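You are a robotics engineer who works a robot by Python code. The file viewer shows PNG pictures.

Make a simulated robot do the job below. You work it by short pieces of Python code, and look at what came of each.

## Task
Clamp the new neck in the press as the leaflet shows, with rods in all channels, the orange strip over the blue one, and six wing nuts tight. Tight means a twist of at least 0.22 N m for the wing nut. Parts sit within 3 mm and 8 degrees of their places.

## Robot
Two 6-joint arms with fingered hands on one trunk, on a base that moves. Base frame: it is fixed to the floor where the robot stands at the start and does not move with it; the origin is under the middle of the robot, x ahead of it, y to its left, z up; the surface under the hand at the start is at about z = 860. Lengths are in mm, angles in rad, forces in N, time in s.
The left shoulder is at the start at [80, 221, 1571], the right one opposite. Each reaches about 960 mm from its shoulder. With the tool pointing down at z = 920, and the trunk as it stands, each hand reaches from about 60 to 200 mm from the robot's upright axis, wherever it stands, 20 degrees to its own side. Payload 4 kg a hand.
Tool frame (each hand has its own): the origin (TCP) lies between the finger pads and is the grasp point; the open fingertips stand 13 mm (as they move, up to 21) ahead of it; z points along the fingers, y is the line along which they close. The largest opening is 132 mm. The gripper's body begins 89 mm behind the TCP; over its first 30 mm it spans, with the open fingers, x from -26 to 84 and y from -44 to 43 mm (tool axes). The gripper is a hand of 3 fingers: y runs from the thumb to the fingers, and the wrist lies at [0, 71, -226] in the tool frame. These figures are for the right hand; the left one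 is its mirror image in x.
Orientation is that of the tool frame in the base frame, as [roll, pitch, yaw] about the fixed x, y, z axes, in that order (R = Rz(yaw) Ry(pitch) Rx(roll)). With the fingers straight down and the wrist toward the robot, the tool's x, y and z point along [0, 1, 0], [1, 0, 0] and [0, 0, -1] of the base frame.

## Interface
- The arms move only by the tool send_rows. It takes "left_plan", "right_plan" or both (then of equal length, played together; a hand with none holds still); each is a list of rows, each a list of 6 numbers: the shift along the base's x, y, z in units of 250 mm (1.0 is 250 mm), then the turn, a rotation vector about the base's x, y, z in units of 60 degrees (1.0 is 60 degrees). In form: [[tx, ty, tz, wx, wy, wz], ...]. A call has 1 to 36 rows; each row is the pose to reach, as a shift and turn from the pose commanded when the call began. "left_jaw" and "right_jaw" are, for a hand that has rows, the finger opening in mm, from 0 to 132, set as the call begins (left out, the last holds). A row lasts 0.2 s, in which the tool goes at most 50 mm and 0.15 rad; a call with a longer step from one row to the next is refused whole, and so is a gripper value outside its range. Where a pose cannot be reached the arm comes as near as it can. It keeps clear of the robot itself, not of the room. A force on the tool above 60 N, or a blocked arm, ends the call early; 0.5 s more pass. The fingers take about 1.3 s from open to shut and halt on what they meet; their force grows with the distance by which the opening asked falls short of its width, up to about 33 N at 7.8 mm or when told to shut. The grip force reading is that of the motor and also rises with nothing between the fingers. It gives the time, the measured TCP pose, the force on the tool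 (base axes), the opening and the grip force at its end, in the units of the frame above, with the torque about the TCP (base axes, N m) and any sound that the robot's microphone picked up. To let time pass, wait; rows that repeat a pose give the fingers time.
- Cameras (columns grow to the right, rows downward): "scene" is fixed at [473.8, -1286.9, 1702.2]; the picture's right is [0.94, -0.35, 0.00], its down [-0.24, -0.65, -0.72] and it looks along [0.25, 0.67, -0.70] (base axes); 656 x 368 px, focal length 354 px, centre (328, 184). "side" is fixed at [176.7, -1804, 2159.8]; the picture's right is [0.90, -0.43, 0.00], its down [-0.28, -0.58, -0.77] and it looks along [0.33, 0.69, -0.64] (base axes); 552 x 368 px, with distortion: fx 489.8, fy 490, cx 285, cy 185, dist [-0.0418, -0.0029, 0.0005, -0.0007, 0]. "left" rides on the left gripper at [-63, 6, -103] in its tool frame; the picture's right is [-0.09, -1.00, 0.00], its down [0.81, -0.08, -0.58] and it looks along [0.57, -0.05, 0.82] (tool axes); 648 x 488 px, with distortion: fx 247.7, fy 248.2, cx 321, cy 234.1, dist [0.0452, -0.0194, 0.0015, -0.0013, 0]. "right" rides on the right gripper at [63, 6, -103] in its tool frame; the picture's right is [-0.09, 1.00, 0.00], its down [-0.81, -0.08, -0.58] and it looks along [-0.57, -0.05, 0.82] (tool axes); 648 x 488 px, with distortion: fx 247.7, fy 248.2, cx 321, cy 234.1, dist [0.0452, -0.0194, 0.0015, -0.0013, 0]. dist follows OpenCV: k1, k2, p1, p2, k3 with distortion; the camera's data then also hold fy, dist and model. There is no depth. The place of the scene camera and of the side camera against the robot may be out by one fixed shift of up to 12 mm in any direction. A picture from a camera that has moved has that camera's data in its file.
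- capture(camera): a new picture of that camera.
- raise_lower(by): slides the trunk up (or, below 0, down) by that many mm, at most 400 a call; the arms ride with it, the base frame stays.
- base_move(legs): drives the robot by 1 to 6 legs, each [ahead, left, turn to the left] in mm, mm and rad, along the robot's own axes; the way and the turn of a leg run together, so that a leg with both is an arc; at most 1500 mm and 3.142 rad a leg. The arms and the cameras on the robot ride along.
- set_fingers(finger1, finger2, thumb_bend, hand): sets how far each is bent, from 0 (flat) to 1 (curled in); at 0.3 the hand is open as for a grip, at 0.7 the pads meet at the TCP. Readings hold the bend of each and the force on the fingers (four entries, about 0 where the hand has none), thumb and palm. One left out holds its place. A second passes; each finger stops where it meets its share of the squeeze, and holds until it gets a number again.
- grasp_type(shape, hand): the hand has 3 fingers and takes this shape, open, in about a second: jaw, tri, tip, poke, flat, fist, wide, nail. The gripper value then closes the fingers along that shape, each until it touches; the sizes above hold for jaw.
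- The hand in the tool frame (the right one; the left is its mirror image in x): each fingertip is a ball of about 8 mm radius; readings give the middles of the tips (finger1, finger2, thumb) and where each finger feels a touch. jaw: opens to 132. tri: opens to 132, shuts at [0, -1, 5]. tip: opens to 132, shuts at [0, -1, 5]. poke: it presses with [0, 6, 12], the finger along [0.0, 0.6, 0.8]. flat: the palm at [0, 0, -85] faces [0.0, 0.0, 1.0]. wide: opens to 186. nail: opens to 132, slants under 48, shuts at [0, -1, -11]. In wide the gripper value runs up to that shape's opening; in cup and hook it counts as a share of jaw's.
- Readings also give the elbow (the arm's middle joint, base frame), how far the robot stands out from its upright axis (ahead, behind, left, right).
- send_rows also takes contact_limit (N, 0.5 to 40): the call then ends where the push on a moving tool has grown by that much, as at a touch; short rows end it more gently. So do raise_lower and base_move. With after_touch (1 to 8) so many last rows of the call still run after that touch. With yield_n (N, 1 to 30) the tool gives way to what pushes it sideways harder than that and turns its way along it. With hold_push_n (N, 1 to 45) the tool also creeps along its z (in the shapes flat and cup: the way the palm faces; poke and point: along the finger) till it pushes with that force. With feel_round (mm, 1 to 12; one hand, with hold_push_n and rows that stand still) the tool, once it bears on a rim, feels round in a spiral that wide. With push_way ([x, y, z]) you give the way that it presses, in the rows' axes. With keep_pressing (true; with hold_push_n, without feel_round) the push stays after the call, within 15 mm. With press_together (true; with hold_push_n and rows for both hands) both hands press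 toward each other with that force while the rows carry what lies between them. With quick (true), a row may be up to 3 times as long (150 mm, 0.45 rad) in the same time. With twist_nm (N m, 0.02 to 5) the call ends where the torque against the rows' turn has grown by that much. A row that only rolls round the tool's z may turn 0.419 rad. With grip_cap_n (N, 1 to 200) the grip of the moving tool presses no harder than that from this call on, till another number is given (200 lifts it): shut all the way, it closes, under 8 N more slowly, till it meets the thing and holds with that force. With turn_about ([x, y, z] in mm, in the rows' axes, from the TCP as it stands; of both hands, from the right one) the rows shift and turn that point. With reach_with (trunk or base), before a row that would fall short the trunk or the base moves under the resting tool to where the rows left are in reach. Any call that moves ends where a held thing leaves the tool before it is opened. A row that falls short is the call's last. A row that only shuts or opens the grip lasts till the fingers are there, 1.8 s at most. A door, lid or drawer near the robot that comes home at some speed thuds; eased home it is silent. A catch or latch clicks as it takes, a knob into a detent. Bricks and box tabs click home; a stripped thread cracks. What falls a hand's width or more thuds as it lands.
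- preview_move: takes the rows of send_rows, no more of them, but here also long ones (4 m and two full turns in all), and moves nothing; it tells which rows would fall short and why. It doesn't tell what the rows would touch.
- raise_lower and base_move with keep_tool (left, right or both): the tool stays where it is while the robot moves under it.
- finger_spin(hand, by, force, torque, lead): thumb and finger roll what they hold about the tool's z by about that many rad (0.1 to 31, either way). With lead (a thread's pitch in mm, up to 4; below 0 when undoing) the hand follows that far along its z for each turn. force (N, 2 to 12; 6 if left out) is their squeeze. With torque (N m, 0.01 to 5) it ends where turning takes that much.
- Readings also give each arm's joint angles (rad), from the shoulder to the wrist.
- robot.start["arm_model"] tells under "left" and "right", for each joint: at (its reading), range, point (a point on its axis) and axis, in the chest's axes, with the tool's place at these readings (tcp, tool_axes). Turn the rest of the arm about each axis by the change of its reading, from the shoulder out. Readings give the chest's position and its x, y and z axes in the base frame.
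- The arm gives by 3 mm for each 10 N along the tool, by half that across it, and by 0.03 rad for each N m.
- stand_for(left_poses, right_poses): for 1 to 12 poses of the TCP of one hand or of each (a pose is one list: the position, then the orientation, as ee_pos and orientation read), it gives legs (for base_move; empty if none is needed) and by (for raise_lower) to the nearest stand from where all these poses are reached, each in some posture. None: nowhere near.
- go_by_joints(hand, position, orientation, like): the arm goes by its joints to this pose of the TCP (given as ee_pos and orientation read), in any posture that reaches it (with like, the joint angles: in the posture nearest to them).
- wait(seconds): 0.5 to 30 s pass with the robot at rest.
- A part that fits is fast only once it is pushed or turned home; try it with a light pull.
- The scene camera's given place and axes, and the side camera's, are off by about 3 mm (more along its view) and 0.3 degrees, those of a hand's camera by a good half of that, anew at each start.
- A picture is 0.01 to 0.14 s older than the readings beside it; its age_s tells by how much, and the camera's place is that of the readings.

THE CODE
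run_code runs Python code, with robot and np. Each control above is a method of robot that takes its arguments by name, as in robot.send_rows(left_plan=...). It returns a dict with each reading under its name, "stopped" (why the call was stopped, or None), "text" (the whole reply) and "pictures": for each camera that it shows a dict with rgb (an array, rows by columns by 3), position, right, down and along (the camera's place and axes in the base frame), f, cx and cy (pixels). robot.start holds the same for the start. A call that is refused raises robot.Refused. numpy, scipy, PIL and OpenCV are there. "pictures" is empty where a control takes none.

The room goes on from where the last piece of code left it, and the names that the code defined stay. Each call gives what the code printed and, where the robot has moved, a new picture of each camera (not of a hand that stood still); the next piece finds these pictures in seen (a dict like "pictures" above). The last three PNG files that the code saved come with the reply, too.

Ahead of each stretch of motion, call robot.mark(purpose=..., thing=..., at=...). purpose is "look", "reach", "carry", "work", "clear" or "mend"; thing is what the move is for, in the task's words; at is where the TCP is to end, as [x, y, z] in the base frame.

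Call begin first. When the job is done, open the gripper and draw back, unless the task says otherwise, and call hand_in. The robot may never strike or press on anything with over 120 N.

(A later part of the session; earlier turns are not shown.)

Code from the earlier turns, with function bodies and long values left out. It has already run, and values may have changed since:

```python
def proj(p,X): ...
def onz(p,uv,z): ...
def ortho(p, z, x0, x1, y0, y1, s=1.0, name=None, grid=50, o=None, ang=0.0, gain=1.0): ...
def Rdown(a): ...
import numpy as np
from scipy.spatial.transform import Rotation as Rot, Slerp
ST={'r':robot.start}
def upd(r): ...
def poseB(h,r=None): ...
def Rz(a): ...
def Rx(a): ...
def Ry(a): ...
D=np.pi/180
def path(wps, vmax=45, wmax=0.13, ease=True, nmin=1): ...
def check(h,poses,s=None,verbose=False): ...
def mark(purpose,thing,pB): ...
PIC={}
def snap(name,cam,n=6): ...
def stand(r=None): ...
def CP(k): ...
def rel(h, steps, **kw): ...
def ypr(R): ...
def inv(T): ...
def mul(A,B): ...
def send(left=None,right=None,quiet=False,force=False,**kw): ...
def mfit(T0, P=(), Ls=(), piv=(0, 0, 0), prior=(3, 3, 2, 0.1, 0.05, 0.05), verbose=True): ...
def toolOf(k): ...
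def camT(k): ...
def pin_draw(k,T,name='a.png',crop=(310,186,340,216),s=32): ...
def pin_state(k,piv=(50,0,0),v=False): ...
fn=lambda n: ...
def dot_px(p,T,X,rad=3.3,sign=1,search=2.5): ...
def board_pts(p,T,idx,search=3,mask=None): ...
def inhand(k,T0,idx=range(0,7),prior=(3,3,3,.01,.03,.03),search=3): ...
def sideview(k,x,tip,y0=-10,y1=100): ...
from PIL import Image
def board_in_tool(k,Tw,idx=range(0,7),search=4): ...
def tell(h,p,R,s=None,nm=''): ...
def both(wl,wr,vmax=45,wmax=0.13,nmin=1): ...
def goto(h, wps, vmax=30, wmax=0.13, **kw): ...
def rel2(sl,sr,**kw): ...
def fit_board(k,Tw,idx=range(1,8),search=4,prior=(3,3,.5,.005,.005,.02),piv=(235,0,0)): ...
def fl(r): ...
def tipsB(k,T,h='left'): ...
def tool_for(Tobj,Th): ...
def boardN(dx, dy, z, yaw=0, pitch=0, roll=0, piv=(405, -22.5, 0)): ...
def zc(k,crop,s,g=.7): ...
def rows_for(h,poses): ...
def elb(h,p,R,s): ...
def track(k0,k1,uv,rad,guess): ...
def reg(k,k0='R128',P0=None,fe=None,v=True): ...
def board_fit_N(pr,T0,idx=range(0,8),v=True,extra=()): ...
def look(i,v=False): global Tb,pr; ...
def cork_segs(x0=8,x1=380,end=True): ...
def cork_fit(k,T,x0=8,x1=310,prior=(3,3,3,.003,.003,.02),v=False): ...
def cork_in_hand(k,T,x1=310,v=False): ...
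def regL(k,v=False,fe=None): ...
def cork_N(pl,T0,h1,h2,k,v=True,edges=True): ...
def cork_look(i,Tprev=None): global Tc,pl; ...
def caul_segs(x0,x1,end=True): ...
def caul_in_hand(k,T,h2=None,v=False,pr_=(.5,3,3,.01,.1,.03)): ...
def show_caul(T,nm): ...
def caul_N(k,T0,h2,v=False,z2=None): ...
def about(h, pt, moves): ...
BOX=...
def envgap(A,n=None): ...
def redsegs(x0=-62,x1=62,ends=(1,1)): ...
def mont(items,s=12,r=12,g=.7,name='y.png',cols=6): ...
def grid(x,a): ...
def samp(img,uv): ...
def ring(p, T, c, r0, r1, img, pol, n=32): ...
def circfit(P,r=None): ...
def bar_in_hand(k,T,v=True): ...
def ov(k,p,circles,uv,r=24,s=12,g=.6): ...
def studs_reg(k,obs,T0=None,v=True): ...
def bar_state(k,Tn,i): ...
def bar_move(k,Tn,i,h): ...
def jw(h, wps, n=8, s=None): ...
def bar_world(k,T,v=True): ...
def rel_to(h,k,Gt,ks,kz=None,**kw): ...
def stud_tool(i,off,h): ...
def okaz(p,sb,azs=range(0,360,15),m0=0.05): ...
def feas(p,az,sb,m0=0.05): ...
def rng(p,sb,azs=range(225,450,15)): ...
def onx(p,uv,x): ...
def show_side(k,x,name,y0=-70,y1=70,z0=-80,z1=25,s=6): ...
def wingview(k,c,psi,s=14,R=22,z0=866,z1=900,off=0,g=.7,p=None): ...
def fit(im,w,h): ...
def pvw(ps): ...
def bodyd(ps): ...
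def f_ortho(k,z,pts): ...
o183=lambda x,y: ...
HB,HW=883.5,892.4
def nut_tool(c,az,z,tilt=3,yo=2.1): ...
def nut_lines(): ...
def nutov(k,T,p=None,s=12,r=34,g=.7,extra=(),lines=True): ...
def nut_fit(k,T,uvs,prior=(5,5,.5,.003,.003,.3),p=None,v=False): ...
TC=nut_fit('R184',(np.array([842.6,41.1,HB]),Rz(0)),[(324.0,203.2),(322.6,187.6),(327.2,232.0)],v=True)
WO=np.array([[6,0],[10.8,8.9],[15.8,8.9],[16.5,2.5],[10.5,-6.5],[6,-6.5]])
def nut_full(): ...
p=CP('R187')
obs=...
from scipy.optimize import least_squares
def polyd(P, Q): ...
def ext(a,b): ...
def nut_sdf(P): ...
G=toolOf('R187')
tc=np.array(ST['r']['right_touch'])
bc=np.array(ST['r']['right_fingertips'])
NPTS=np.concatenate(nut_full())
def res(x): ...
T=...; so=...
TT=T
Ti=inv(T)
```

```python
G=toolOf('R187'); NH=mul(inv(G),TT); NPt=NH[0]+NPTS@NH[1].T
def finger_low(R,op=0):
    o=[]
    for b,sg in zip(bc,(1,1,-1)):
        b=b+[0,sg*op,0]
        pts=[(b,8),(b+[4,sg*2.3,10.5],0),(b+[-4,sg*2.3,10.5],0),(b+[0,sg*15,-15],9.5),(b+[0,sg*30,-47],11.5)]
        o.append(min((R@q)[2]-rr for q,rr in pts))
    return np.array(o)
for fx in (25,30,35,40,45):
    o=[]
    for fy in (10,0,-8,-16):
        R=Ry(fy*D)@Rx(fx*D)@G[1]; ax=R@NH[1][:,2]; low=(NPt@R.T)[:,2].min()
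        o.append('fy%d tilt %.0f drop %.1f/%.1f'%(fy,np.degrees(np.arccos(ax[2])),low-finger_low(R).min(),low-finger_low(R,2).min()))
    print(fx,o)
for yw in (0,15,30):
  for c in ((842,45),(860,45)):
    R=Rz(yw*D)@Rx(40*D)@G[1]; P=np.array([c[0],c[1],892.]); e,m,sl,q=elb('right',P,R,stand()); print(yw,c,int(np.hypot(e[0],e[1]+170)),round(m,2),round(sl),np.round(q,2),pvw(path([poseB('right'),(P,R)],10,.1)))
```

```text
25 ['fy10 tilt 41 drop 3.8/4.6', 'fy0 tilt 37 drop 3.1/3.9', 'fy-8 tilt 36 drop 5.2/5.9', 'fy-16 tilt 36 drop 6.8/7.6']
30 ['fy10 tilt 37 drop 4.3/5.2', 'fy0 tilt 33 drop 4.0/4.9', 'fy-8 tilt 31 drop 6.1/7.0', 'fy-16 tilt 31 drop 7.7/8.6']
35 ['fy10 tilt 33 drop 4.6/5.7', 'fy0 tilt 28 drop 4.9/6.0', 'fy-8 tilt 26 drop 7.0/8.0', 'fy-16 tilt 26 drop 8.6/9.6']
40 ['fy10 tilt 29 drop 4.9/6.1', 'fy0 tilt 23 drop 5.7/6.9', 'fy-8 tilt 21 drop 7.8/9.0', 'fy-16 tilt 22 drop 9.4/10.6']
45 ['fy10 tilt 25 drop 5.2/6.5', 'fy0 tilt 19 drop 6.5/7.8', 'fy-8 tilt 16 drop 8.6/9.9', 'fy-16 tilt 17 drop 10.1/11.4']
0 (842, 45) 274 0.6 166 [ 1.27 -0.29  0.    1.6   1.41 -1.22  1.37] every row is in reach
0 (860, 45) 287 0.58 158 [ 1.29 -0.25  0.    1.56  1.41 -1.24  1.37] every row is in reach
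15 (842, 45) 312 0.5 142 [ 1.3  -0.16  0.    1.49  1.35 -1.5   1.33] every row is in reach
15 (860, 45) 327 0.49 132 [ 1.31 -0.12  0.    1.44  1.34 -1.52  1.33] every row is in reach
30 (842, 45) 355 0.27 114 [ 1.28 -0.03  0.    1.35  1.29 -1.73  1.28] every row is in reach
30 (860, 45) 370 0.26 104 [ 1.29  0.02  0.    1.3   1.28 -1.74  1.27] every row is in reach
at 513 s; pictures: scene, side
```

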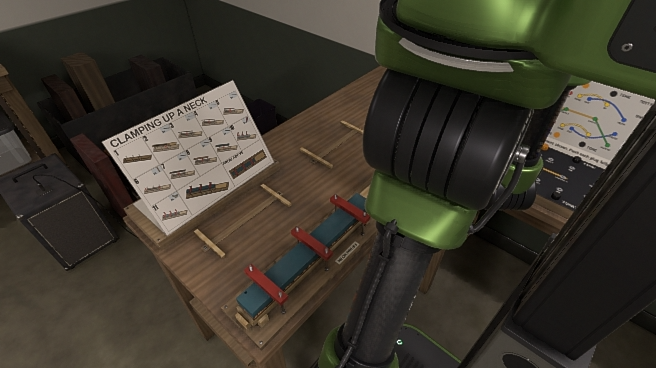

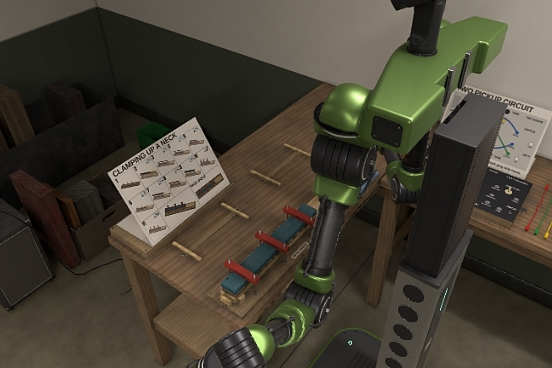

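```python
ps_=CP('S179')
for uv in [(463,160),(470,147),(490,172),(628,232),(640,185)]: print(uv,onz(ps_,uv,890))
print(BOX)
R=Rx(45*D)@G[1]; print('finger low',finger_low(R),'nut low',(NPt@R.T)[:,2].min(),'nut base centre',R@(NH[0]+NH[1]@[0,0,-9.6]))
Image.fromarray(ortho(ps_,880,750,1250,-500,200,s=1.3,name='a.png',grid=50,gain=1.3))
```

```text
(463, 160) [920.05 -31.97 890.  ]
(470, 147) [1005.82  -17.48  890.  ]
(490, 172) [ 922.39 -129.75  890.  ]
(628, 232) [ 937.66 -535.48  890.  ]
(640, 185) [1187.13 -524.66  890.  ]
[((7, 0, 800), (1485, 650, 860.3)), ((25, 15, 860), (727, 166, 890)), ((45, 58, 860), (520, 122, 945)), ((900, -900, 800), (1490, 0, 900)), ((1490, -900, 0), (1600, 900, 2500)), ((118, 34, 860), (126, 42, 973)), ((118, 137.5, 860), (126, 145.5, 973)), ((278, 34, 860), (286, 42, 973)), ((278, 137.5, 860), (286, 145.5, 973)), ((438, 34, 860), (446, 42, 973)), ((438, 137.5, 860), (446, 145.5, 973))]
finger low [-16.2  -19.76  -3.69] nut low -13.301816764398653 nut base centre [ -1.78   3.97 -11.17]
at 513 s; pictures: a.png
```

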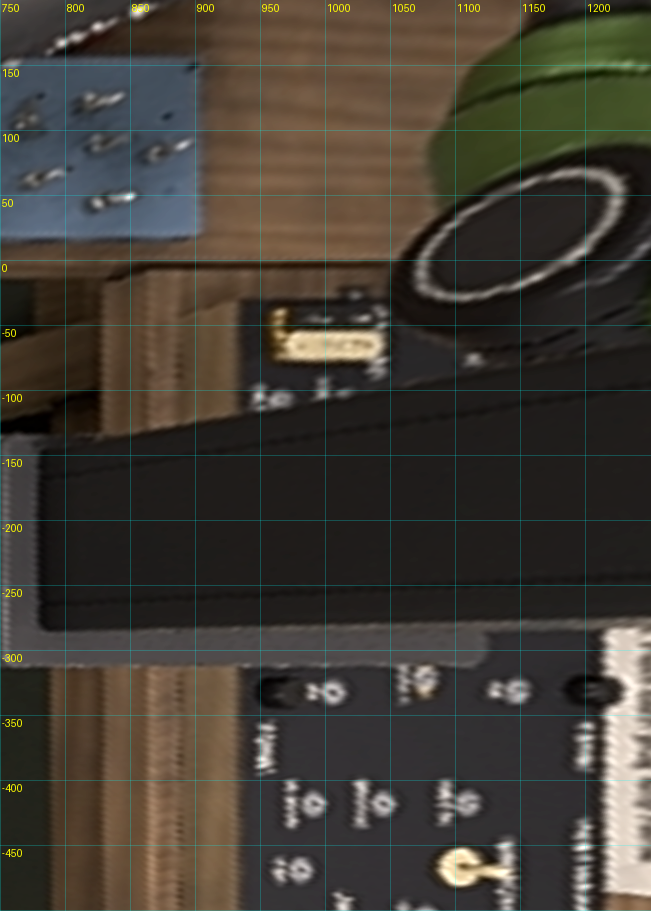

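```python
p0,R0=poseB('right')
P1=np.array([843,41.,898.]); R1=Rx(45*D)@R0
wps=[(p0+[0,0,3],Rx(3*D)@R0),(np.array([843,42.5,896.5]),Rx(20*D)@R0),(P1,R1)]
ps=path([poseB('right')]+wps,6,.09); print(len(ps),[round(a[0][2]+finger_low(a[1]).min()-873.3,1) for a in ps]); check('right',ps)
mark('mend','wing nut',P1)
r=send(right=ps,force=True); print(r['stopped'],r['right_fingertips'],r['right_finger forces'],r['right_touch'])
snap('R188','right',10)
T=mul(toolOf('R188'),NH)
Image.fromarray(nutov('R188',T,r=44,s=11,g=.55,lines=False,extra=[T[0]+L@T[1].T for L in nut_full()])).save('a.png')
```

```text
11 [np.float64(3.7), np.float64(4.7), np.float64(4.9), np.float64(4.8), np.float64(4.7), np.float64(4.6), np.float64(4.6), np.float64(4.7), np.float64(4.8), np.float64(4.9), np.float64(4.9)]
right 11 rows: joint margin 0.54, stretch left 158, leaflet gap 475, arm lowest z 966, max dq 0.11
right p [842.8   41.52 896.4 ] yaw -89.93 z [   5.  667. -745.] F [-0.58  0.19 -0.1 ] T [-0.03 -0.02  0.  ] w 2.5 gf 5.3
stand [ 381.24 -300.01   89.75 1523.6 ] t 516.8
None [[12.2, 2.7, 4.3], [-11.8, 10.0, 5.0], [-0.3, -8.6, 3.2]] [1.3, 2.5, 0.0, 0.0, 3.2, 0.1] [[6.7, 1.2, 9.5], [-7.7, 5.4, 6.0], [-0.9, -2.8, 5.1]]
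at 517 s; pictures: scene, right, side, a.png
```

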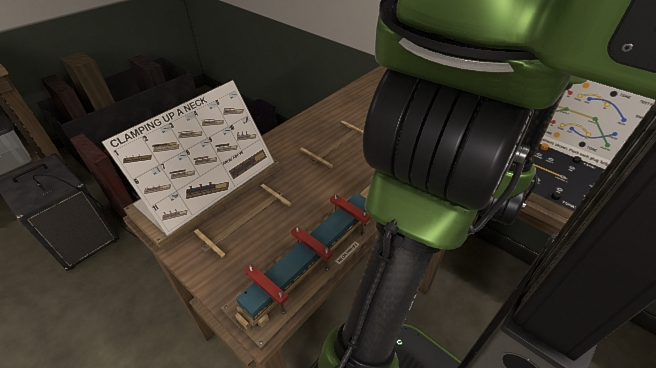

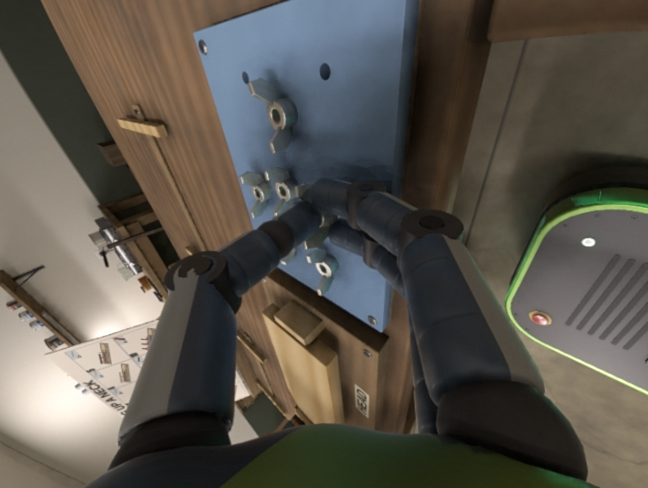

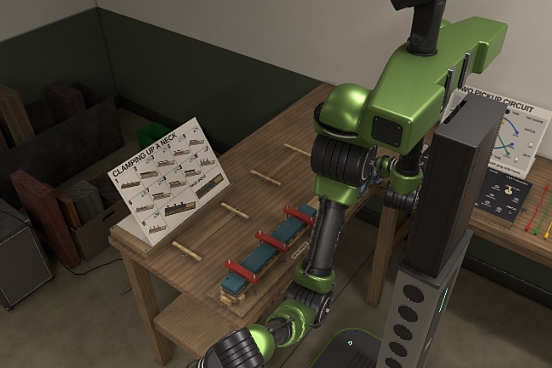

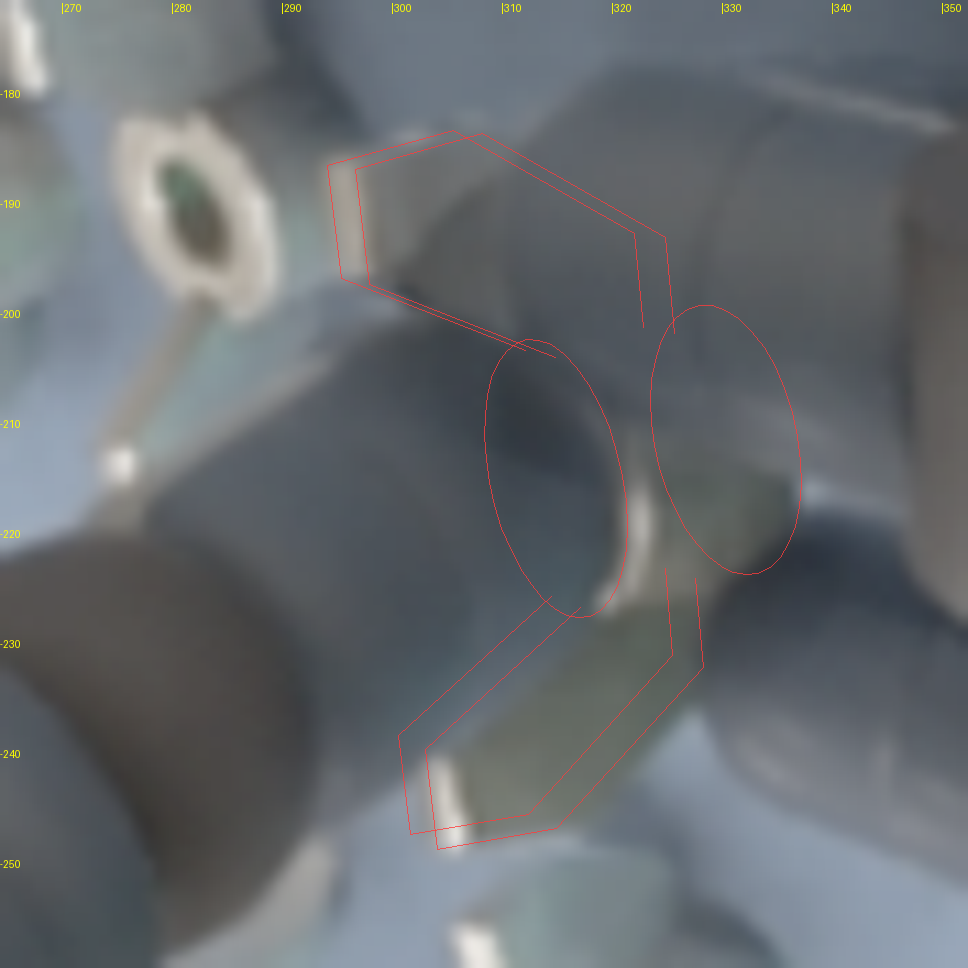

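```python
r=rel('right',[[0,0,-1.0],[0,0,-1.8]],contact_limit=3)
r=rel('right',[[0,0,0],[0,-1,.5]],right_jaw=10)
print(r['right_fingertips'],r['right_finger forces'],r['right_touch'],[l for l in r['text'].split('\n') if 'sound' in l or 'heard' in l])
snap('R189','right',10)
T=mul(toolOf('R189'),NH)
Image.fromarray(nutov('R189',T,r=48,s=10,g=.55,lines=False)).save('a.png')
```

```text
right p [843.28  40.93 894.5 ] yaw -89.93 z [   5.  667. -745.] F [ 0.44 -0.24  0.2 ] T [0.   0.   0.01] w 2.5 gf 4.7
stand [ 381.32 -300.06   89.75 1523.6 ] t 517.7
right p [843.37  39.41 894.1 ] yaw -90.05 z [   7.  667. -745.] F [-0.15 -0.71 -0.4 ] T [-0.03  0.04  0.04] w 10.8 gf 0.0
stand [ 381.28 -300.15   89.75 1523.6 ] t 519.4
Traceback (most recent call last):
  File "code311", line 3, in <module>
    print(r['right_fingertips'],r['right_finger forces'],r['right_touch'],[l for l in r['text'].split('\n') if 'sound' in l or 'heard' in l])
                                                         ~^^^^^^^^^^^^^^^
KeyError: 'right_touch'
at 519 s; pictures: scene, right, side
```

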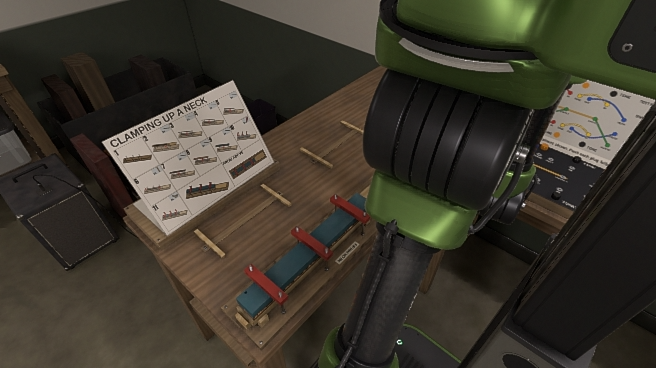

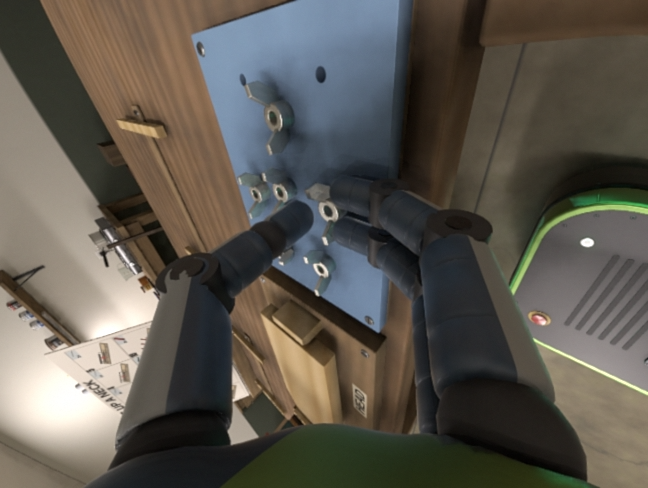

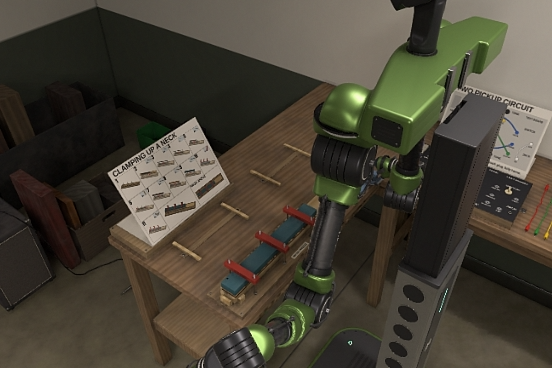

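```python
snap('R189','right',10)
T=(np.array([841,43,HB]),Rz(10*D))
Image.fromarray(nutov('R189',T,r=44,s=11,g=.55,lines=False)).save('a.png'); print(ST['r']['right_fingertips'])
```

```text
[[11.5, 12.5, 4.6], [-11.7, 12.3, 4.4], [0.5, -13.9, 4.2]]
at 519 s; pictures: a.png
```

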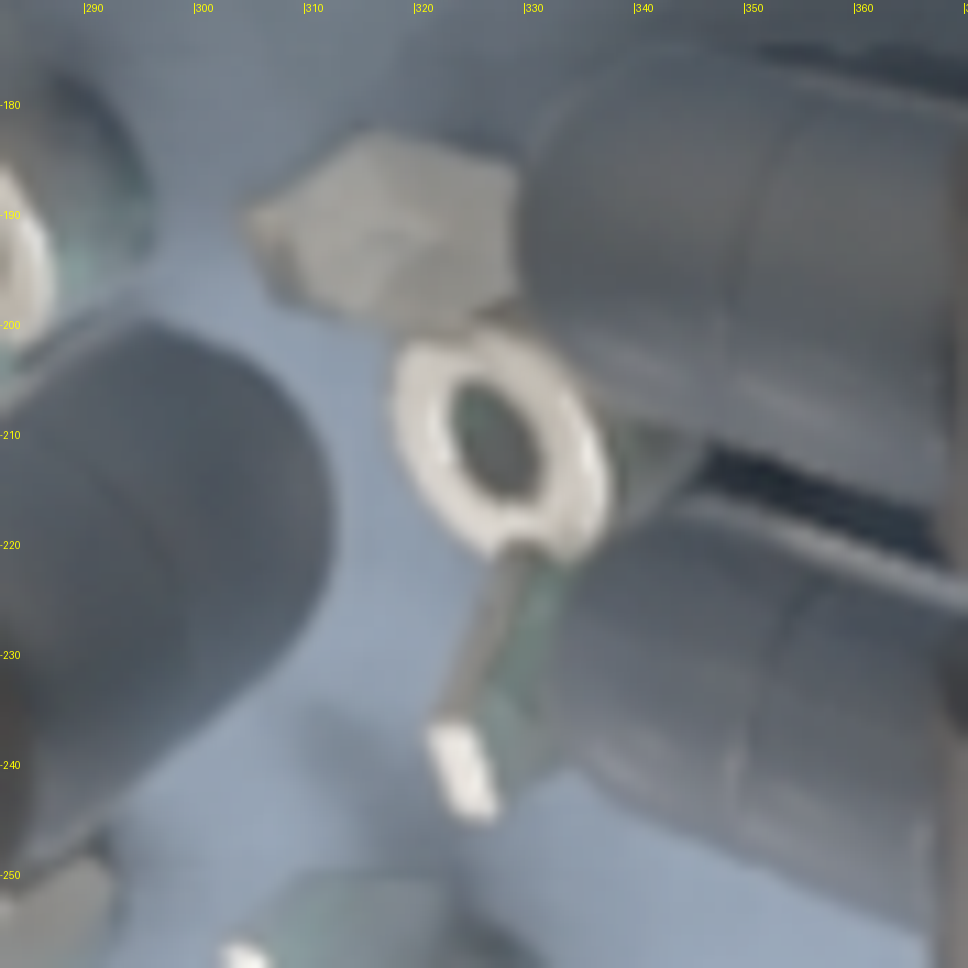

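```python
uvs=[(327.5,210.8),(307.3,193.3),(324.5,240.7)]
T1=nut_fit('R189',(np.array([841,43,HB]),Rz(10*D)),uvs,prior=(5,5,.5,.3,.3,.4),v=True); print(T1[0],ypr(T1[1]))
TC=nut_fit('R189',(np.array([841,43,HB]),Rz(10*D)),uvs,v=True); print(TC[0],ypr(TC[1]))
Image.fromarray(nutov('R189',TC,r=44,s=11,g=.55,lines=True,extra=[TC[0]+L@TC[1].T for L in nut_full()])).save('a.png')
for k in ('R28','R45','R51','R54','R61','R68','R69','R41','R95'):
    s_=PIC[k]['st']; print(k,s_['right_width'],s_['right_bend'],s_['right_fingertips'],s_.get('right_touch'),s_['right_finger forces'],np.round(toolOf(k)[0],1))
```

```text
res/sig [ 0.1  0.9  0.   0.2  0.  -1.1] 
  dx [1.43 2.08 0.46] drot [-0.27  2.39 11.42]  sd [0.33 0.5  0.43 1.58 1.01 1.35]
[842.04  45.3  883.96] [21.42  2.4  -0.03]
  res/sig [-0.1 -0.6  0.3  1.8  0.2 -1.5] 
  dx [1.97 1.49 0.99] drot [-0.01  0.09  8.76]  sd [0.25 0.44 0.38 0.17 0.17 0.64]
[842.68  44.81 884.49] [18.76  0.09 -0.  ]
R28 16.8 [0.71, 0.71, 0.51] [[11.6, 15.8, -11.2], [-11.9, 16.0, -10.7], [0.2, -15.8, -12.4]] [None, None, [4.7, -16.7, 13.7]] [0.0, 0.0, 0.1, 0.0, 0.0, 0.0] [497.3 190.7 986.2]
R45 0.0 [0.75, 0.75, 0.59] [[12.2, 7.2, -11.5], [-11.5, 6.8, -10.9], [-0.6, -7.1, -12.5]] [[10.8, 2.0, -4.0], [-13.0, 1.4, -3.9], [0.0, -4.8, -3.8]] [2.5, 2.6, 0.0, 0.1, 5.3, 0.0] [743.3 214.1 858.2]
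R51 9.7 [0.72, 0.72, 0.54] [[12.2, 11.7, -11.1], [-12.6, 13.1, -10.8], [0.4, -12.9, -13.1]] [[12.0, 1.4, -4.2], [-12.1, 0.7, -3.8], [0.6, -5.3, -2.7]] [0.1, 0.0, 0.1, 0.1, 0.0, 0.0] [389.5  88.  909.5]
R54 2.0 [0.75, 0.75, 0.57] [[12.2, 8.2, -11.1], [-12.3, 7.9, -10.4], [0.1, -9.3, -12.7]] [[12.2, 2.7, -11.6], [-11.5, 3.4, -9.5], [-1.3, -3.9, -9.4]] [2.6, 4.0, 0.1, 0.0, 7.8, 0.1] [1031.8  168.6  857.2]
R61 13.2 [0.71, 0.71, 0.52] [[12.1, 15.3, -10.6], [-11.9, 15.2, -9.6], [-0.8, -16.4, -12.3]] [None, None, [-4.5, -13.6, -2.7]] [0.1, 0.0, 0.1, 0.0, 1.2, 0.0] [306.1 101.2 909. ]
R68 13.1 [0.71, 0.71, 0.52] [[12.4, 15.1, -10.8], [-12.0, 14.9, -11.2], [0.2, -16.4, -12.2]] [[11.5, 1.5, -12.3], [-12.3, 2.3, -12.2], [-0.2, -3.0, -12.0]] [0.0, 0.0, 0.0, 0.1, 0.0, 0.1] [312.1  77.1 909.3]
R69 11.9 [0.69, 0.74, 0.63] [[11.4, 17.6, -5.0], [-12.4, 7.5, -7.5], [0.5, -8.2, -5.6]] [[11.5, 1.5, -12.3], [-12.3, 2.3, -12.2], [-0.2, -3.0, -12.0]] [0.1, 0.0, 0.0, 0.1, 0.0, 0.1] [903.4 105.2 925.1]
R41 62.3 [0.55, 0.55, 0.48] [[11.8, 34.7, -1.1], [-11.6, 35.3, -0.4], [0.9, -34.7, -2.2]] [[16.9, 25.5, 10.3], None, None] [0.0, 0.0, 0.0, 0.1, 0.0, 0.1] [750.2 214.4 931. ]
R95 0.0 [0.77, 0.77, 0.62] [[12.4, 2.8, -12.9], [-11.7, 3.1, -13.0], [-0.5, -2.6, -14.1]] [[11.3, 45.1, 13.1], [-11.7, 43.0, 12.4], None] [0.0, 0.0, 0.1, 0.1, 0.1, 0.1] [504.3 250.7 864.4]
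at 519 s; pictures: a.png
```

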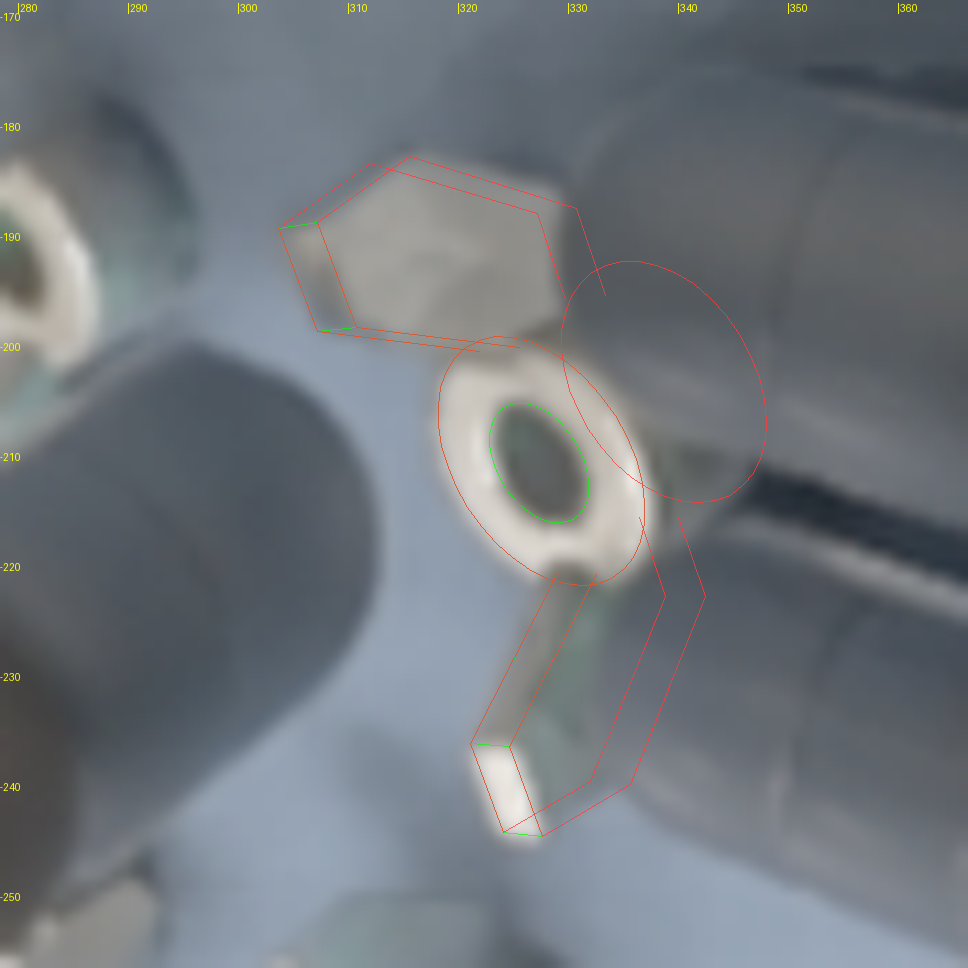

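```python
Image.fromarray(np.concatenate([zc('R61',(180,150,480,320),3.2,.6),zc('R28',(180,150,480,320),3.2,.6)],0)).save('a.png')
pc=camT('R55')
print('thumb joint',onx(pc,(260,258),0),'f1 joint',onx(pc,(393,192),20.5),'f2 joint',onx(pc,(384,240),-3.5), PIC['R55']['st']['right_fingertips'])
pc=camT('R180'); print('jaw thumb joint',onx(pc,(258,239),0))
```

```text
thumb joint [  0.   -25.8  -25.62] f1 joint [ 20.5   29.68 -16.63] f2 joint [ -3.5   27.73 -15.26] [[12.2, 8.2, -11.1], [-12.3, 7.9, -10.4], [-1.2, -9.8, -13.3]]
jaw thumb joint [  0.   -29.57 -11.79]
at 519 s; pictures: a.png
```

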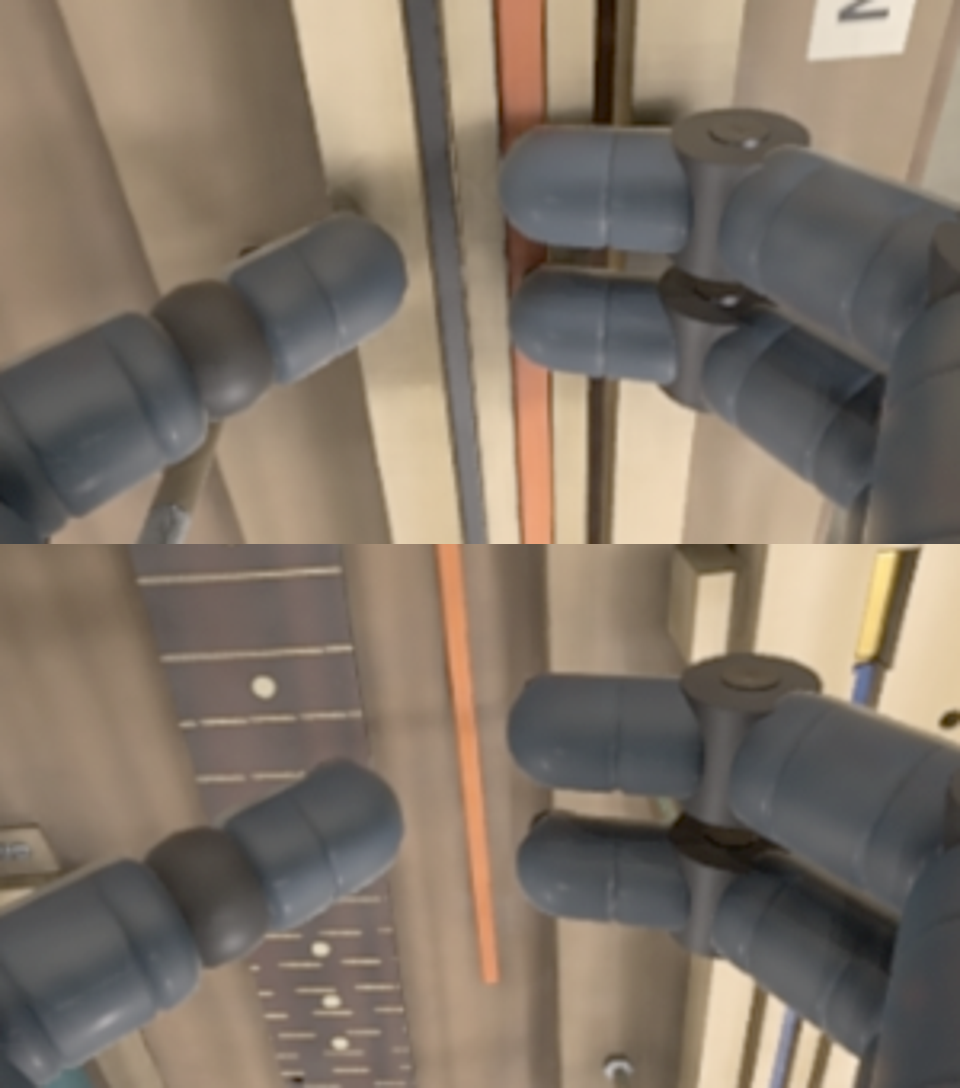

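```python
NUT={'C':(842.3,45.0,20),'B':(842.7,86.1,.4),'A':(833.6,116.4,.8),'D':(792.0,58.0,12.2),'F':(886.0,78.8,15),'E':(785.3,103.5,100)}
def nail_sph(w):
    S=[]
    for x in (12,-12):
        b=np.array([x,w/2+7.7,-11.]); j=b+[0,20.5,-5.5]; m=b+[0,38,-35]
        S+=[(b+(j-b)*t,8+t) for t in np.linspace(0,1,6)]+[(j+(m-j)*t,9+1.5*t) for t in np.linspace(.15,1,6)]
    b=np.array([0,-w/2-8.3,-12.5]); j=b+[0,-16,-12.5]; m=b+[0,-39,-37]
    S+=[(b+(j-b)*t,8+.5*t) for t in np.linspace(0,1,6)]+[(j+(m-j)*t,9+1.5*t) for t in np.linspace(.15,1,6)]
    return np.array([s[0] for s in S]),np.array([s[1] for s in S])
def nail_tool(c,az,z=870.7,yo=2.2):
    R=Rdown(az*D); return np.array([c[0],c[1],z],float)-R@np.array([0,yo,0]),R
def clear_to(G,w,names):
    P,rr=nail_sph(w); W=G[0]+P@G[1].T; o={}
    for n in names:
        c=NUT[n]; o[n]=round(float(min((nut_sdf((W+[0,0,dz]-[c[0],c[1],HB])@Rz(c[2]*D))-rr).min() for dz in (0,3,6,10,15))),1)
    return o
for n,rest,azs in [('C','CBDF',(270,275,280,285,290)),('F','FBCA',(270,285,300)),('B','BADE',(265,270,275,280,285,290,295,300)),('A','AED',(270,)),('E','ED',(340,350,370)),('D','DE',(260,270,282,295,305))]:
    for az in azs: print(n,az,[clear_to(nail_tool(NUT[n],az),w,rest) for w in (14,18)])
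```

```text
C 270 [{'C': -1.8, 'B': 2.0, 'D': 26.0, 'F': 19.6}, {'C': 0.1, 'B': 0.7, 'D': 26.2, 'F': 19.5}]
C 275 [{'C': -0.4, 'B': 1.2, 'D': 24.4, 'F': 22.0}, {'C': 1.5, 'B': 0.6, 'D': 24.5, 'F': 22.0}]
C 280 [{'C': 0.8, 'B': -0.6, 'D': 22.6, 'F': 24.3}, {'C': 2.8, 'B': -1.4, 'D': 22.7, 'F': 24.2}]
C 285 [{'C': 2.0, 'B': -1.2, 'D': 20.6, 'F': 26.3}, {'C': 4.0, 'B': -2.1, 'D': 20.6, 'F': 26.4}]
C 290 [{'C': 2.7, 'B': -0.7, 'D': 18.4, 'F': 28.1}, {'C': 4.2, 'B': -1.6, 'D': 18.3, 'F': 28.2}]
F 270 [{'F': -0.4, 'B': 15.7, 'C': 6.9, 'A': 28.0}, {'F': 1.5, 'B': 17.3, 'C': 7.0, 'A': 28.0}]
F 285 [{'F': 2.7, 'B': 15.7, 'C': 14.0, 'A': 18.7}, {'F': 4.2, 'B': 16.0, 'C': 14.1, 'A': 18.2}]
F 300 [{'F': -0.4, 'B': 10.7, 'C': 18.5, 'A': 10.2}, {'F': 1.5, 'B': 10.8, 'C': 18.9, 'A': 9.3}]
B 265 [{'B': 1.9, 'A': -7.6, 'D': 11.1, 'E': 34.1}, {'B': 3.9, 'A': -8.2, 'D': 11.2, 'E': 34.6}]
B 270 [{'B': 2.7, 'A': -6.5, 'D': 13.7, 'E': 35.5}, {'B': 4.2, 'A': -7.6, 'D': 13.7, 'E': 36.1}]
B 275 [{'B': 2.1, 'A': -4.9, 'D': 15.9, 'E': 36.9}, {'B': 4.1, 'A': -5.4, 'D': 16.0, 'E': 37.7}]
B 280 [{'B': 0.9, 'A': -3.2, 'D': 17.9, 'E': 38.3}, {'B': 2.9, 'A': -4.5, 'D': 18.1, 'E': 38.9}]
B 285 [{'B': -0.3, 'A': -3.4, 'D': 19.6, 'E': 36.8}, {'B': 1.6, 'A': -4.9, 'D': 19.7, 'E': 36.6}]
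B 290 [{'B': -1.6, 'A': -3.3, 'D': 20.9, 'E': 34.4}, {'B': 0.2, 'A': -4.8, 'D': 21.1, 'E': 34.1}]
B 295 [{'B': -3.0, 'A': -3.1, 'D': 22.1, 'E': 31.9}, {'B': -1.2, 'A': -4.3, 'D': 22.5, 'E': 31.5}]
B 300 [{'B': -4.4, 'A': -3.9, 'D': 23.4, 'E': 29.1}, {'B': -2.6, 'A': -4.7, 'D': 24.0, 'E': 28.7}]
A 270 [{'A': 2.7, 'E': 21.6, 'D': 11.3}, {'A': 4.2, 'E': 21.7, 'D': 10.2}]
E 340 [{'E': -4.6, 'D': 9.6}, {'E': -2.7, 'D': 9.5}]
E 350 [{'E': -1.8, 'D': 15.3}, {'E': 0.1, 'D': 15.4}]
E 370 [{'E': 2.7, 'D': 22.0}, {'E': 4.2, 'D': 22.8}]
D 260 [{'D': -2.4, 'E': -0.5}, {'D': -0.5, 'E': -0.6}]
D 270 [{'D': 0.3, 'E': -5.7}, {'D': 2.2, 'E': -5.6}]
D 282 [{'D': 2.7, 'E': -7.2}, {'D': 4.2, 'E': -7.1}]
D 295 [{'D': 0.1, 'E': -0.6}, {'D': 2.1, 'E': -0.6}]
D 305 [{'D': -2.5, 'E': 4.3}, {'D': -0.7, 'E': 4.3}]
at 519 s; pictures: none, as the robot has not moved
```

```python
sb=stand()
for n,rest,azs in [('C','CBDF',(295,300,305,310)),('B','BAF',(235,240,245,250,255,310,320,330)),('A','ABED',(225,235,245,300,315,325,335,345))]:
    for az in azs: print(n,az,feas([*NUT[n][:2],871],az,sb),[clear_to(nail_tool(NUT[n],az,yo=yo),w,rest) for w,yo in ((16,1.5),(20,0),(28,-3))])
```

```text
C 295 1 [{'C': 3.2, 'B': -0.1, 'D': 15.9, 'F': 29.6}, {'C': 3.6, 'B': -0.4, 'D': 15.9, 'F': 29.7}, {'C': 4.6, 'B': -0.9, 'D': 15.8, 'F': 29.8}]
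C 300 1 [{'C': 2.5, 'B': 1.4, 'D': 13.3, 'F': 28.1}, {'C': 3.6, 'B': 1.2, 'D': 13.2, 'F': 30.6}, {'C': 4.6, 'B': 0.8, 'D': 13.2, 'F': 31.5}]
C 305 1 [{'C': 1.2, 'B': 3.7, 'D': 10.4, 'F': 26.5}, {'C': 3.7, 'B': 3.5, 'D': 10.4, 'F': 28.7}, {'C': 4.6, 'B': 3.3, 'D': 10.4, 'F': 33.1}]
C 310 1 [{'C': -0.2, 'B': 6.4, 'D': 7.6, 'F': 24.9}, {'C': 3.2, 'B': 6.3, 'D': 7.5, 'F': 26.9}, {'C': 4.6, 'B': 6.2, 'D': 7.4, 'F': 31.5}]
B 235 0 [{'B': -4.4, 'A': 2.7, 'F': 18.6}, {'B': -0.9, 'A': 2.7, 'F': 21.3}, {'B': 4.6, 'A': 2.8, 'F': 22.5}]
B 240 1 [{'B': -3.1, 'A': 0.3, 'F': 17.0}, {'B': 0.3, 'A': 0.3, 'F': 19.5}, {'B': 4.6, 'A': 0.2, 'F': 24.0}]
B 245 1 [{'B': -1.7, 'A': -2.0, 'F': 15.4}, {'B': 1.7, 'A': -2.1, 'F': 17.7}, {'B': 4.6, 'A': -2.3, 'F': 22.9}]
B 250 1 [{'B': -0.3, 'A': -4.6, 'F': 13.8}, {'B': 3.1, 'A': -4.4, 'F': 15.9}, {'B': 4.6, 'A': -4.7, 'F': 20.8}]
B 255 1 [{'B': 1.1, 'A': -7.0, 'F': 12.2}, {'B': 3.6, 'A': -6.8, 'F': 14.0}, {'B': 4.7, 'A': -7.0, 'F': 18.6}]
B 310 1 [{'B': -5.3, 'A': -4.2, 'F': -7.0}, {'B': -1.8, 'A': -4.4, 'F': -6.7}, {'B': 4.6, 'A': -4.8, 'F': -6.8}]
B 320 1 [{'B': -5.7, 'A': -0.7, 'F': -10.1}, {'B': -3.0, 'A': -1.0, 'F': -9.4}, {'B': 3.1, 'A': -1.3, 'F': -8.1}]
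B 330 1 [{'B': -5.3, 'A': 4.5, 'F': -7.8}, {'B': -3.0, 'A': 4.4, 'F': -7.6}, {'B': 0.4, 'A': 4.3, 'F': -7.3}]
A 225 -1 [{'A': -5.8, 'B': -5.1, 'E': 0.2, 'D': 8.1}, {'A': -2.7, 'B': -5.1, 'E': -2.4, 'D': 5.6}, {'A': 4.1, 'B': -4.5, 'E': -6.9, 'D': 0.8}]
A 235 0 [{'A': -4.5, 'B': -8.4, 'E': 2.7, 'D': 8.9}, {'A': -1.0, 'B': -8.4, 'E': 0.7, 'D': 6.0}, {'A': 4.6, 'B': -8.7, 'E': -1.3, 'D': 0.3}]
A 245 1 [{'A': -1.8, 'B': -8.7, 'E': 7.6, 'D': 12.1}, {'A': 1.6, 'B': -8.1, 'E': 7.2, 'D': 9.5}, {'A': 4.6, 'B': -8.8, 'E': 6.8, 'D': 4.8}]
A 300 1 [{'A': -2.7, 'B': -8.1, 'E': 30.7, 'D': 28.1}, {'A': 0.7, 'B': -8.0, 'E': 32.9, 'D': 28.3}, {'A': 4.6, 'B': -8.9, 'E': 33.2, 'D': 28.7}]
A 315 1 [{'A': -5.8, 'B': -8.0, 'E': 24.6, 'D': 35.8}, {'A': -2.5, 'B': -8.1, 'E': 24.6, 'D': 35.9}, {'A': 4.3, 'B': -9.8, 'E': 24.6, 'D': 36.4}]
A 325 1 [{'A': -5.8, 'B': -9.9, 'E': 18.3, 'D': 38.9}, {'A': -3.0, 'B': -9.4, 'E': 18.2, 'D': 39.4}, {'A': 1.9, 'B': -9.1, 'E': 18.0, 'D': 41.0}]
A 335 1 [{'A': -4.4, 'B': -5.6, 'E': 12.4, 'D': 41.7}, {'A': -2.9, 'B': -5.3, 'E': 12.2, 'D': 42.9}, {'A': -0.9, 'B': -4.8, 'E': 11.8, 'D': 45.8}]
A 345 1 [{'A': -4.5, 'B': 0.2, 'E': 7.3, 'D': 44.8}, {'A': -4.2, 'B': 0.3, 'E': 7.1, 'D': 46.6}, {'A': -3.6, 'B': 0.8, 'E': 6.6, 'D': 50.6}]
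at 519 s; pictures: none, as the robot has not moved
```

```python
p0,R0=poseB('right'); G1=nail_tool(NUT['C'],303,z=930,yo=0)
wps=[(p0+[0,-4,3],R0),(p0+[0,-6,14],Rx(-4*D)@R0),G1]
ps=path([poseB('right')]+wps,7,.13); print(len(ps),pvw(ps)); print(np.round([a[0] for a in ps[:4]],1))
mark('mend','wing nut',G1[0])
r=send(right=ps,force=True)
r=upd(robot.grasp_type(shape='nail',hand='right')); print(r['right_fingertips'])
G2=nail_tool(NUT['C'],303,z=888,yo=0)
mark('reach','wing nut',G2[0])
ps=[(G1[0]+(G2[0]-G1[0])*k,G2[1]) for k in (.05,.15,.3,.5,.7,.88,1)]
r=send(right=ps,right_jaw=20); print(r['right_fingertips'])
snap('R190','right')
Image.fromarray(nutov('R190',TC,r=44,s=11)).save('a.png')
```

```text
11 every row is in reach
[[843.4  36.8 895.6]
 [843.4  34.4 900.4]
 [843.4  33.4 906.9]
 [843.4  33.5 911.8]]
right p [842.67  45.11 931.9 ] yaw -57.20 z [   -7.    -2. -1000.] F [ 0.19  0.35 -0.7 ] T [ 0.02 -0.01 -0.02] w 8.2 gf 0.0
stand [ 381.74 -299.49   89.75 1523.6 ] t 522.1
[[11.6, 72.6, 6.0], [-12.3, 72.1, 5.8], [-0.2, -73.7, 5.4]]
right p [841.11  45.15 886.2 ] yaw -56.68 z [    5.    -4. -1000.] F [-0.81 -0.25  0.3 ] T [-0.01  0.03 -0.01] w 23.3 gf 1.4
stand [ 381.65 -299.67   89.75 1523.6 ] t 524.9
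[[12.1, 20.1, -11.1], [-12.0, 19.8, -10.9], [-0.3, -21.2, -11.6]]
at 525 s; pictures: scene, right, side, a.png
```

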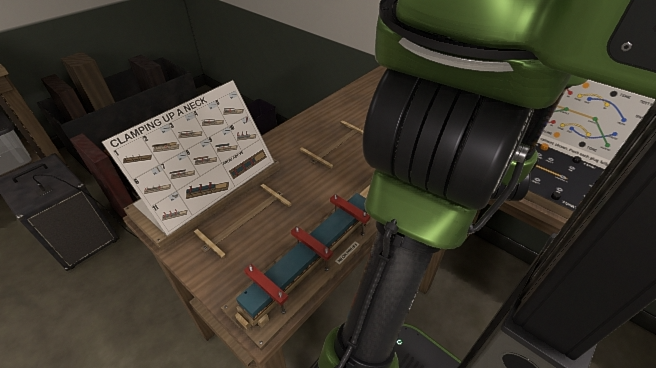

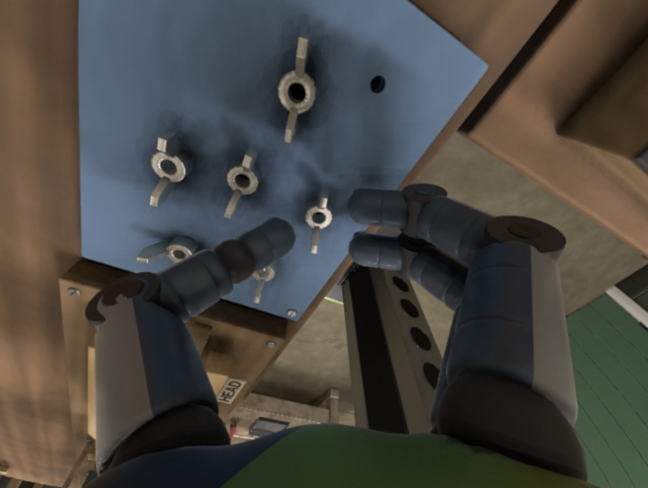

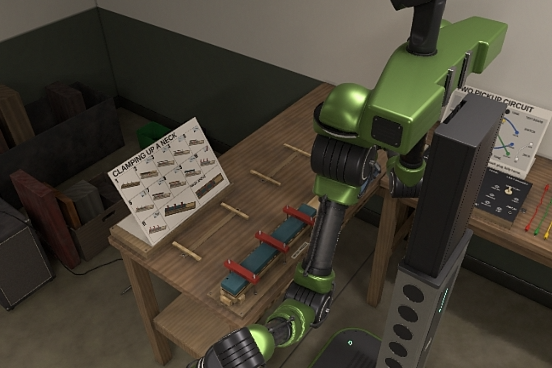

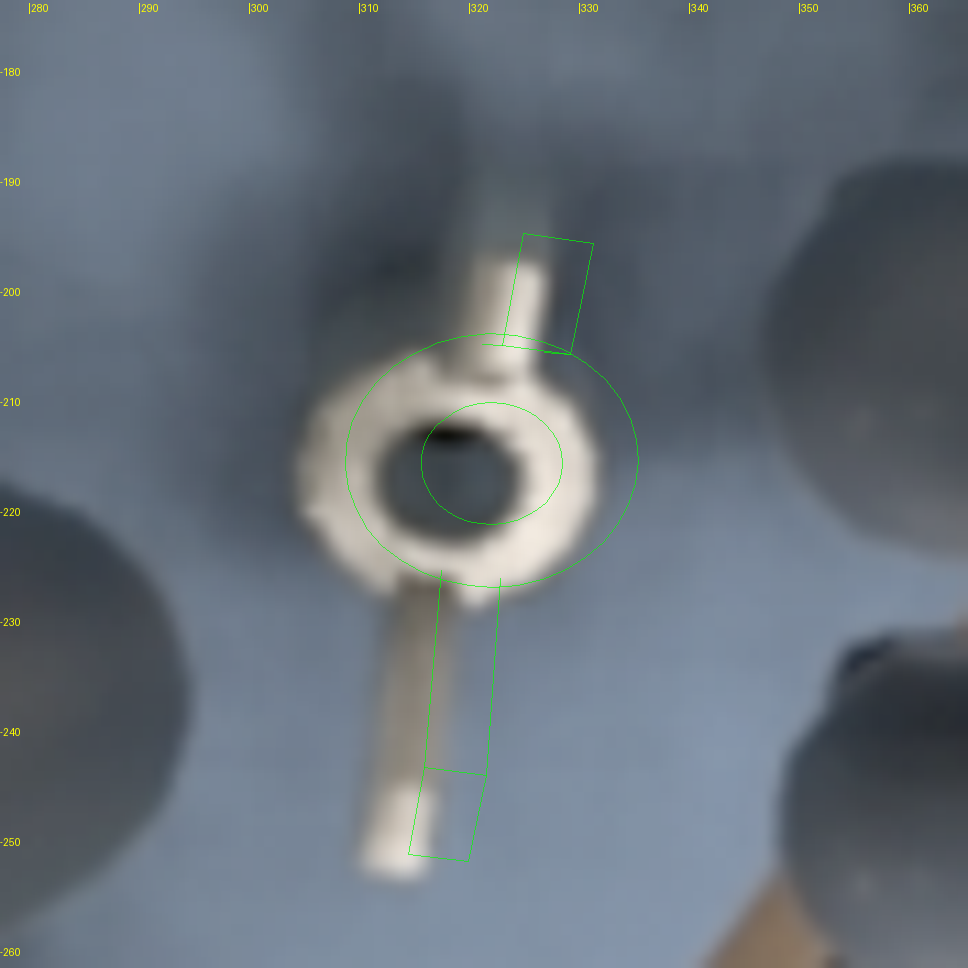

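```python
TC=nut_fit('R190',(np.r_[TC[0][:2],883.8],Rz(19*D)),[(318.2,217.3),(323.5,202.5),(313.8,249)],v=True); print(TC[0],ypr(TC[1]))
p=CP('R190'); TB=(np.array([*NUT['B'][:2],883.8]),Rz(0)); 
Image.fromarray(np.concatenate([nutov('R190',TC,r=40,s=7),nutov('R190',TB,r=40,s=7)],1)).save('a.png')
G=toolOf('R190'); print(G[0],mul(inv(G),TC)[0])
NUT['C']=(TC[0][0],TC[0][1],ypr(TC[1])[0])
for az in (298,300,303):
    print(az,[clear_to(nail_tool(NUT['C'],az,yo=yo),w,'CB') for w,yo in ((24,0),(20,0),(18,1),(16,1.5))])
```

```text
res/sig [ 0.5  0.4 -0.3  0.  -0.2 -0.5] 
  dx [-1.57  1.73  0.15] drot [ 0.02  0.01 -1.47]  sd [0.27 0.08 0.42 0.17 0.17 0.36]
[840.64  45.93 883.95] [17.53  0.01  0.02]
[841.05  44.34 886.12] [ 0.53 -1.57  2.16]
298 [{'C': 5.7, 'B': -0.4}, {'C': 3.7, 'B': 0.4}, {'C': 3.7, 'B': 0.4}, {'C': 2.4, 'B': 0.6}]
300 [{'C': 5.6, 'B': 0.6}, {'C': 3.6, 'B': 1.3}, {'C': 3.3, 'B': 1.3}, {'C': 1.9, 'B': 1.4}]
303 [{'C': 5.7, 'B': 2.2}, {'C': 3.6, 'B': 2.8}, {'C': 2.5, 'B': 2.8}, {'C': 1.1, 'B': 2.9}]
at 525 s; pictures: a.png
```

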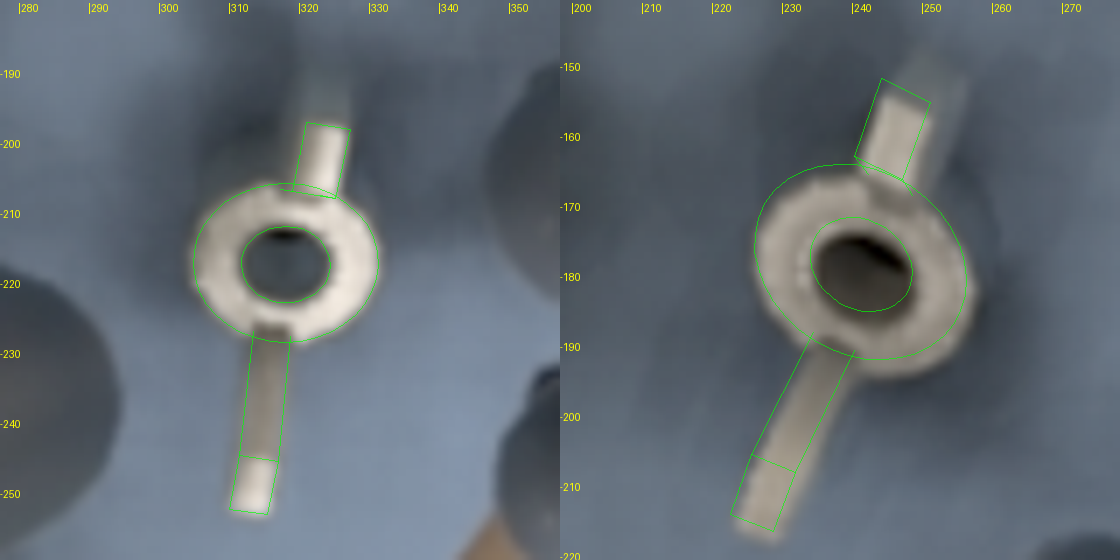

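```python
mark('reach','wing nut',[840.2,46.6,870.6])
r=rel('right',[[-1.4,1.9,-z] for z in (2,6,10,13,15,16.3,17.5,18.7,20)],contact_limit=2.5,right_jaw=19)
snap('R191','right'); print(r['right_fingertips'],r['right_finger forces'],r.get('right_touch'))
G=toolOf('R191'); print(G[0],mul(inv(G),TC)[0])
Image.fromarray(nutov('R191',TC,r=48,s=9)).save('a.png')
```

```text
STOPPED: stopped in row 7 (right hand): the force on the tool changed by as much as was asked; the commanded pose now lies on the row's line, as far along as the tool got
right p [841.25  47.11 872.6 ] yaw -56.74 z [    5.    -4. -1000.] F [ 0.4 -0.1  0.2] T [ 0.08  0.02 -0.01] w 19.2 gf 0.0
stand [ 381.74 -299.71   89.75 1523.6 ] t 526.8
[[11.9, 18.9, -12.1], [-12.5, 17.8, -11.1], [-0.4, -18.7, -11.8]] [0.0, 0.0, 0.0, 0.1, 0.8, 0.0] [None, None, [-0.9, -16.4, -1.7]]
[841.08  46.36 872.29] [ -0.6    0.17 -11.66]
at 527 s; pictures: scene, right, side, a.png
```

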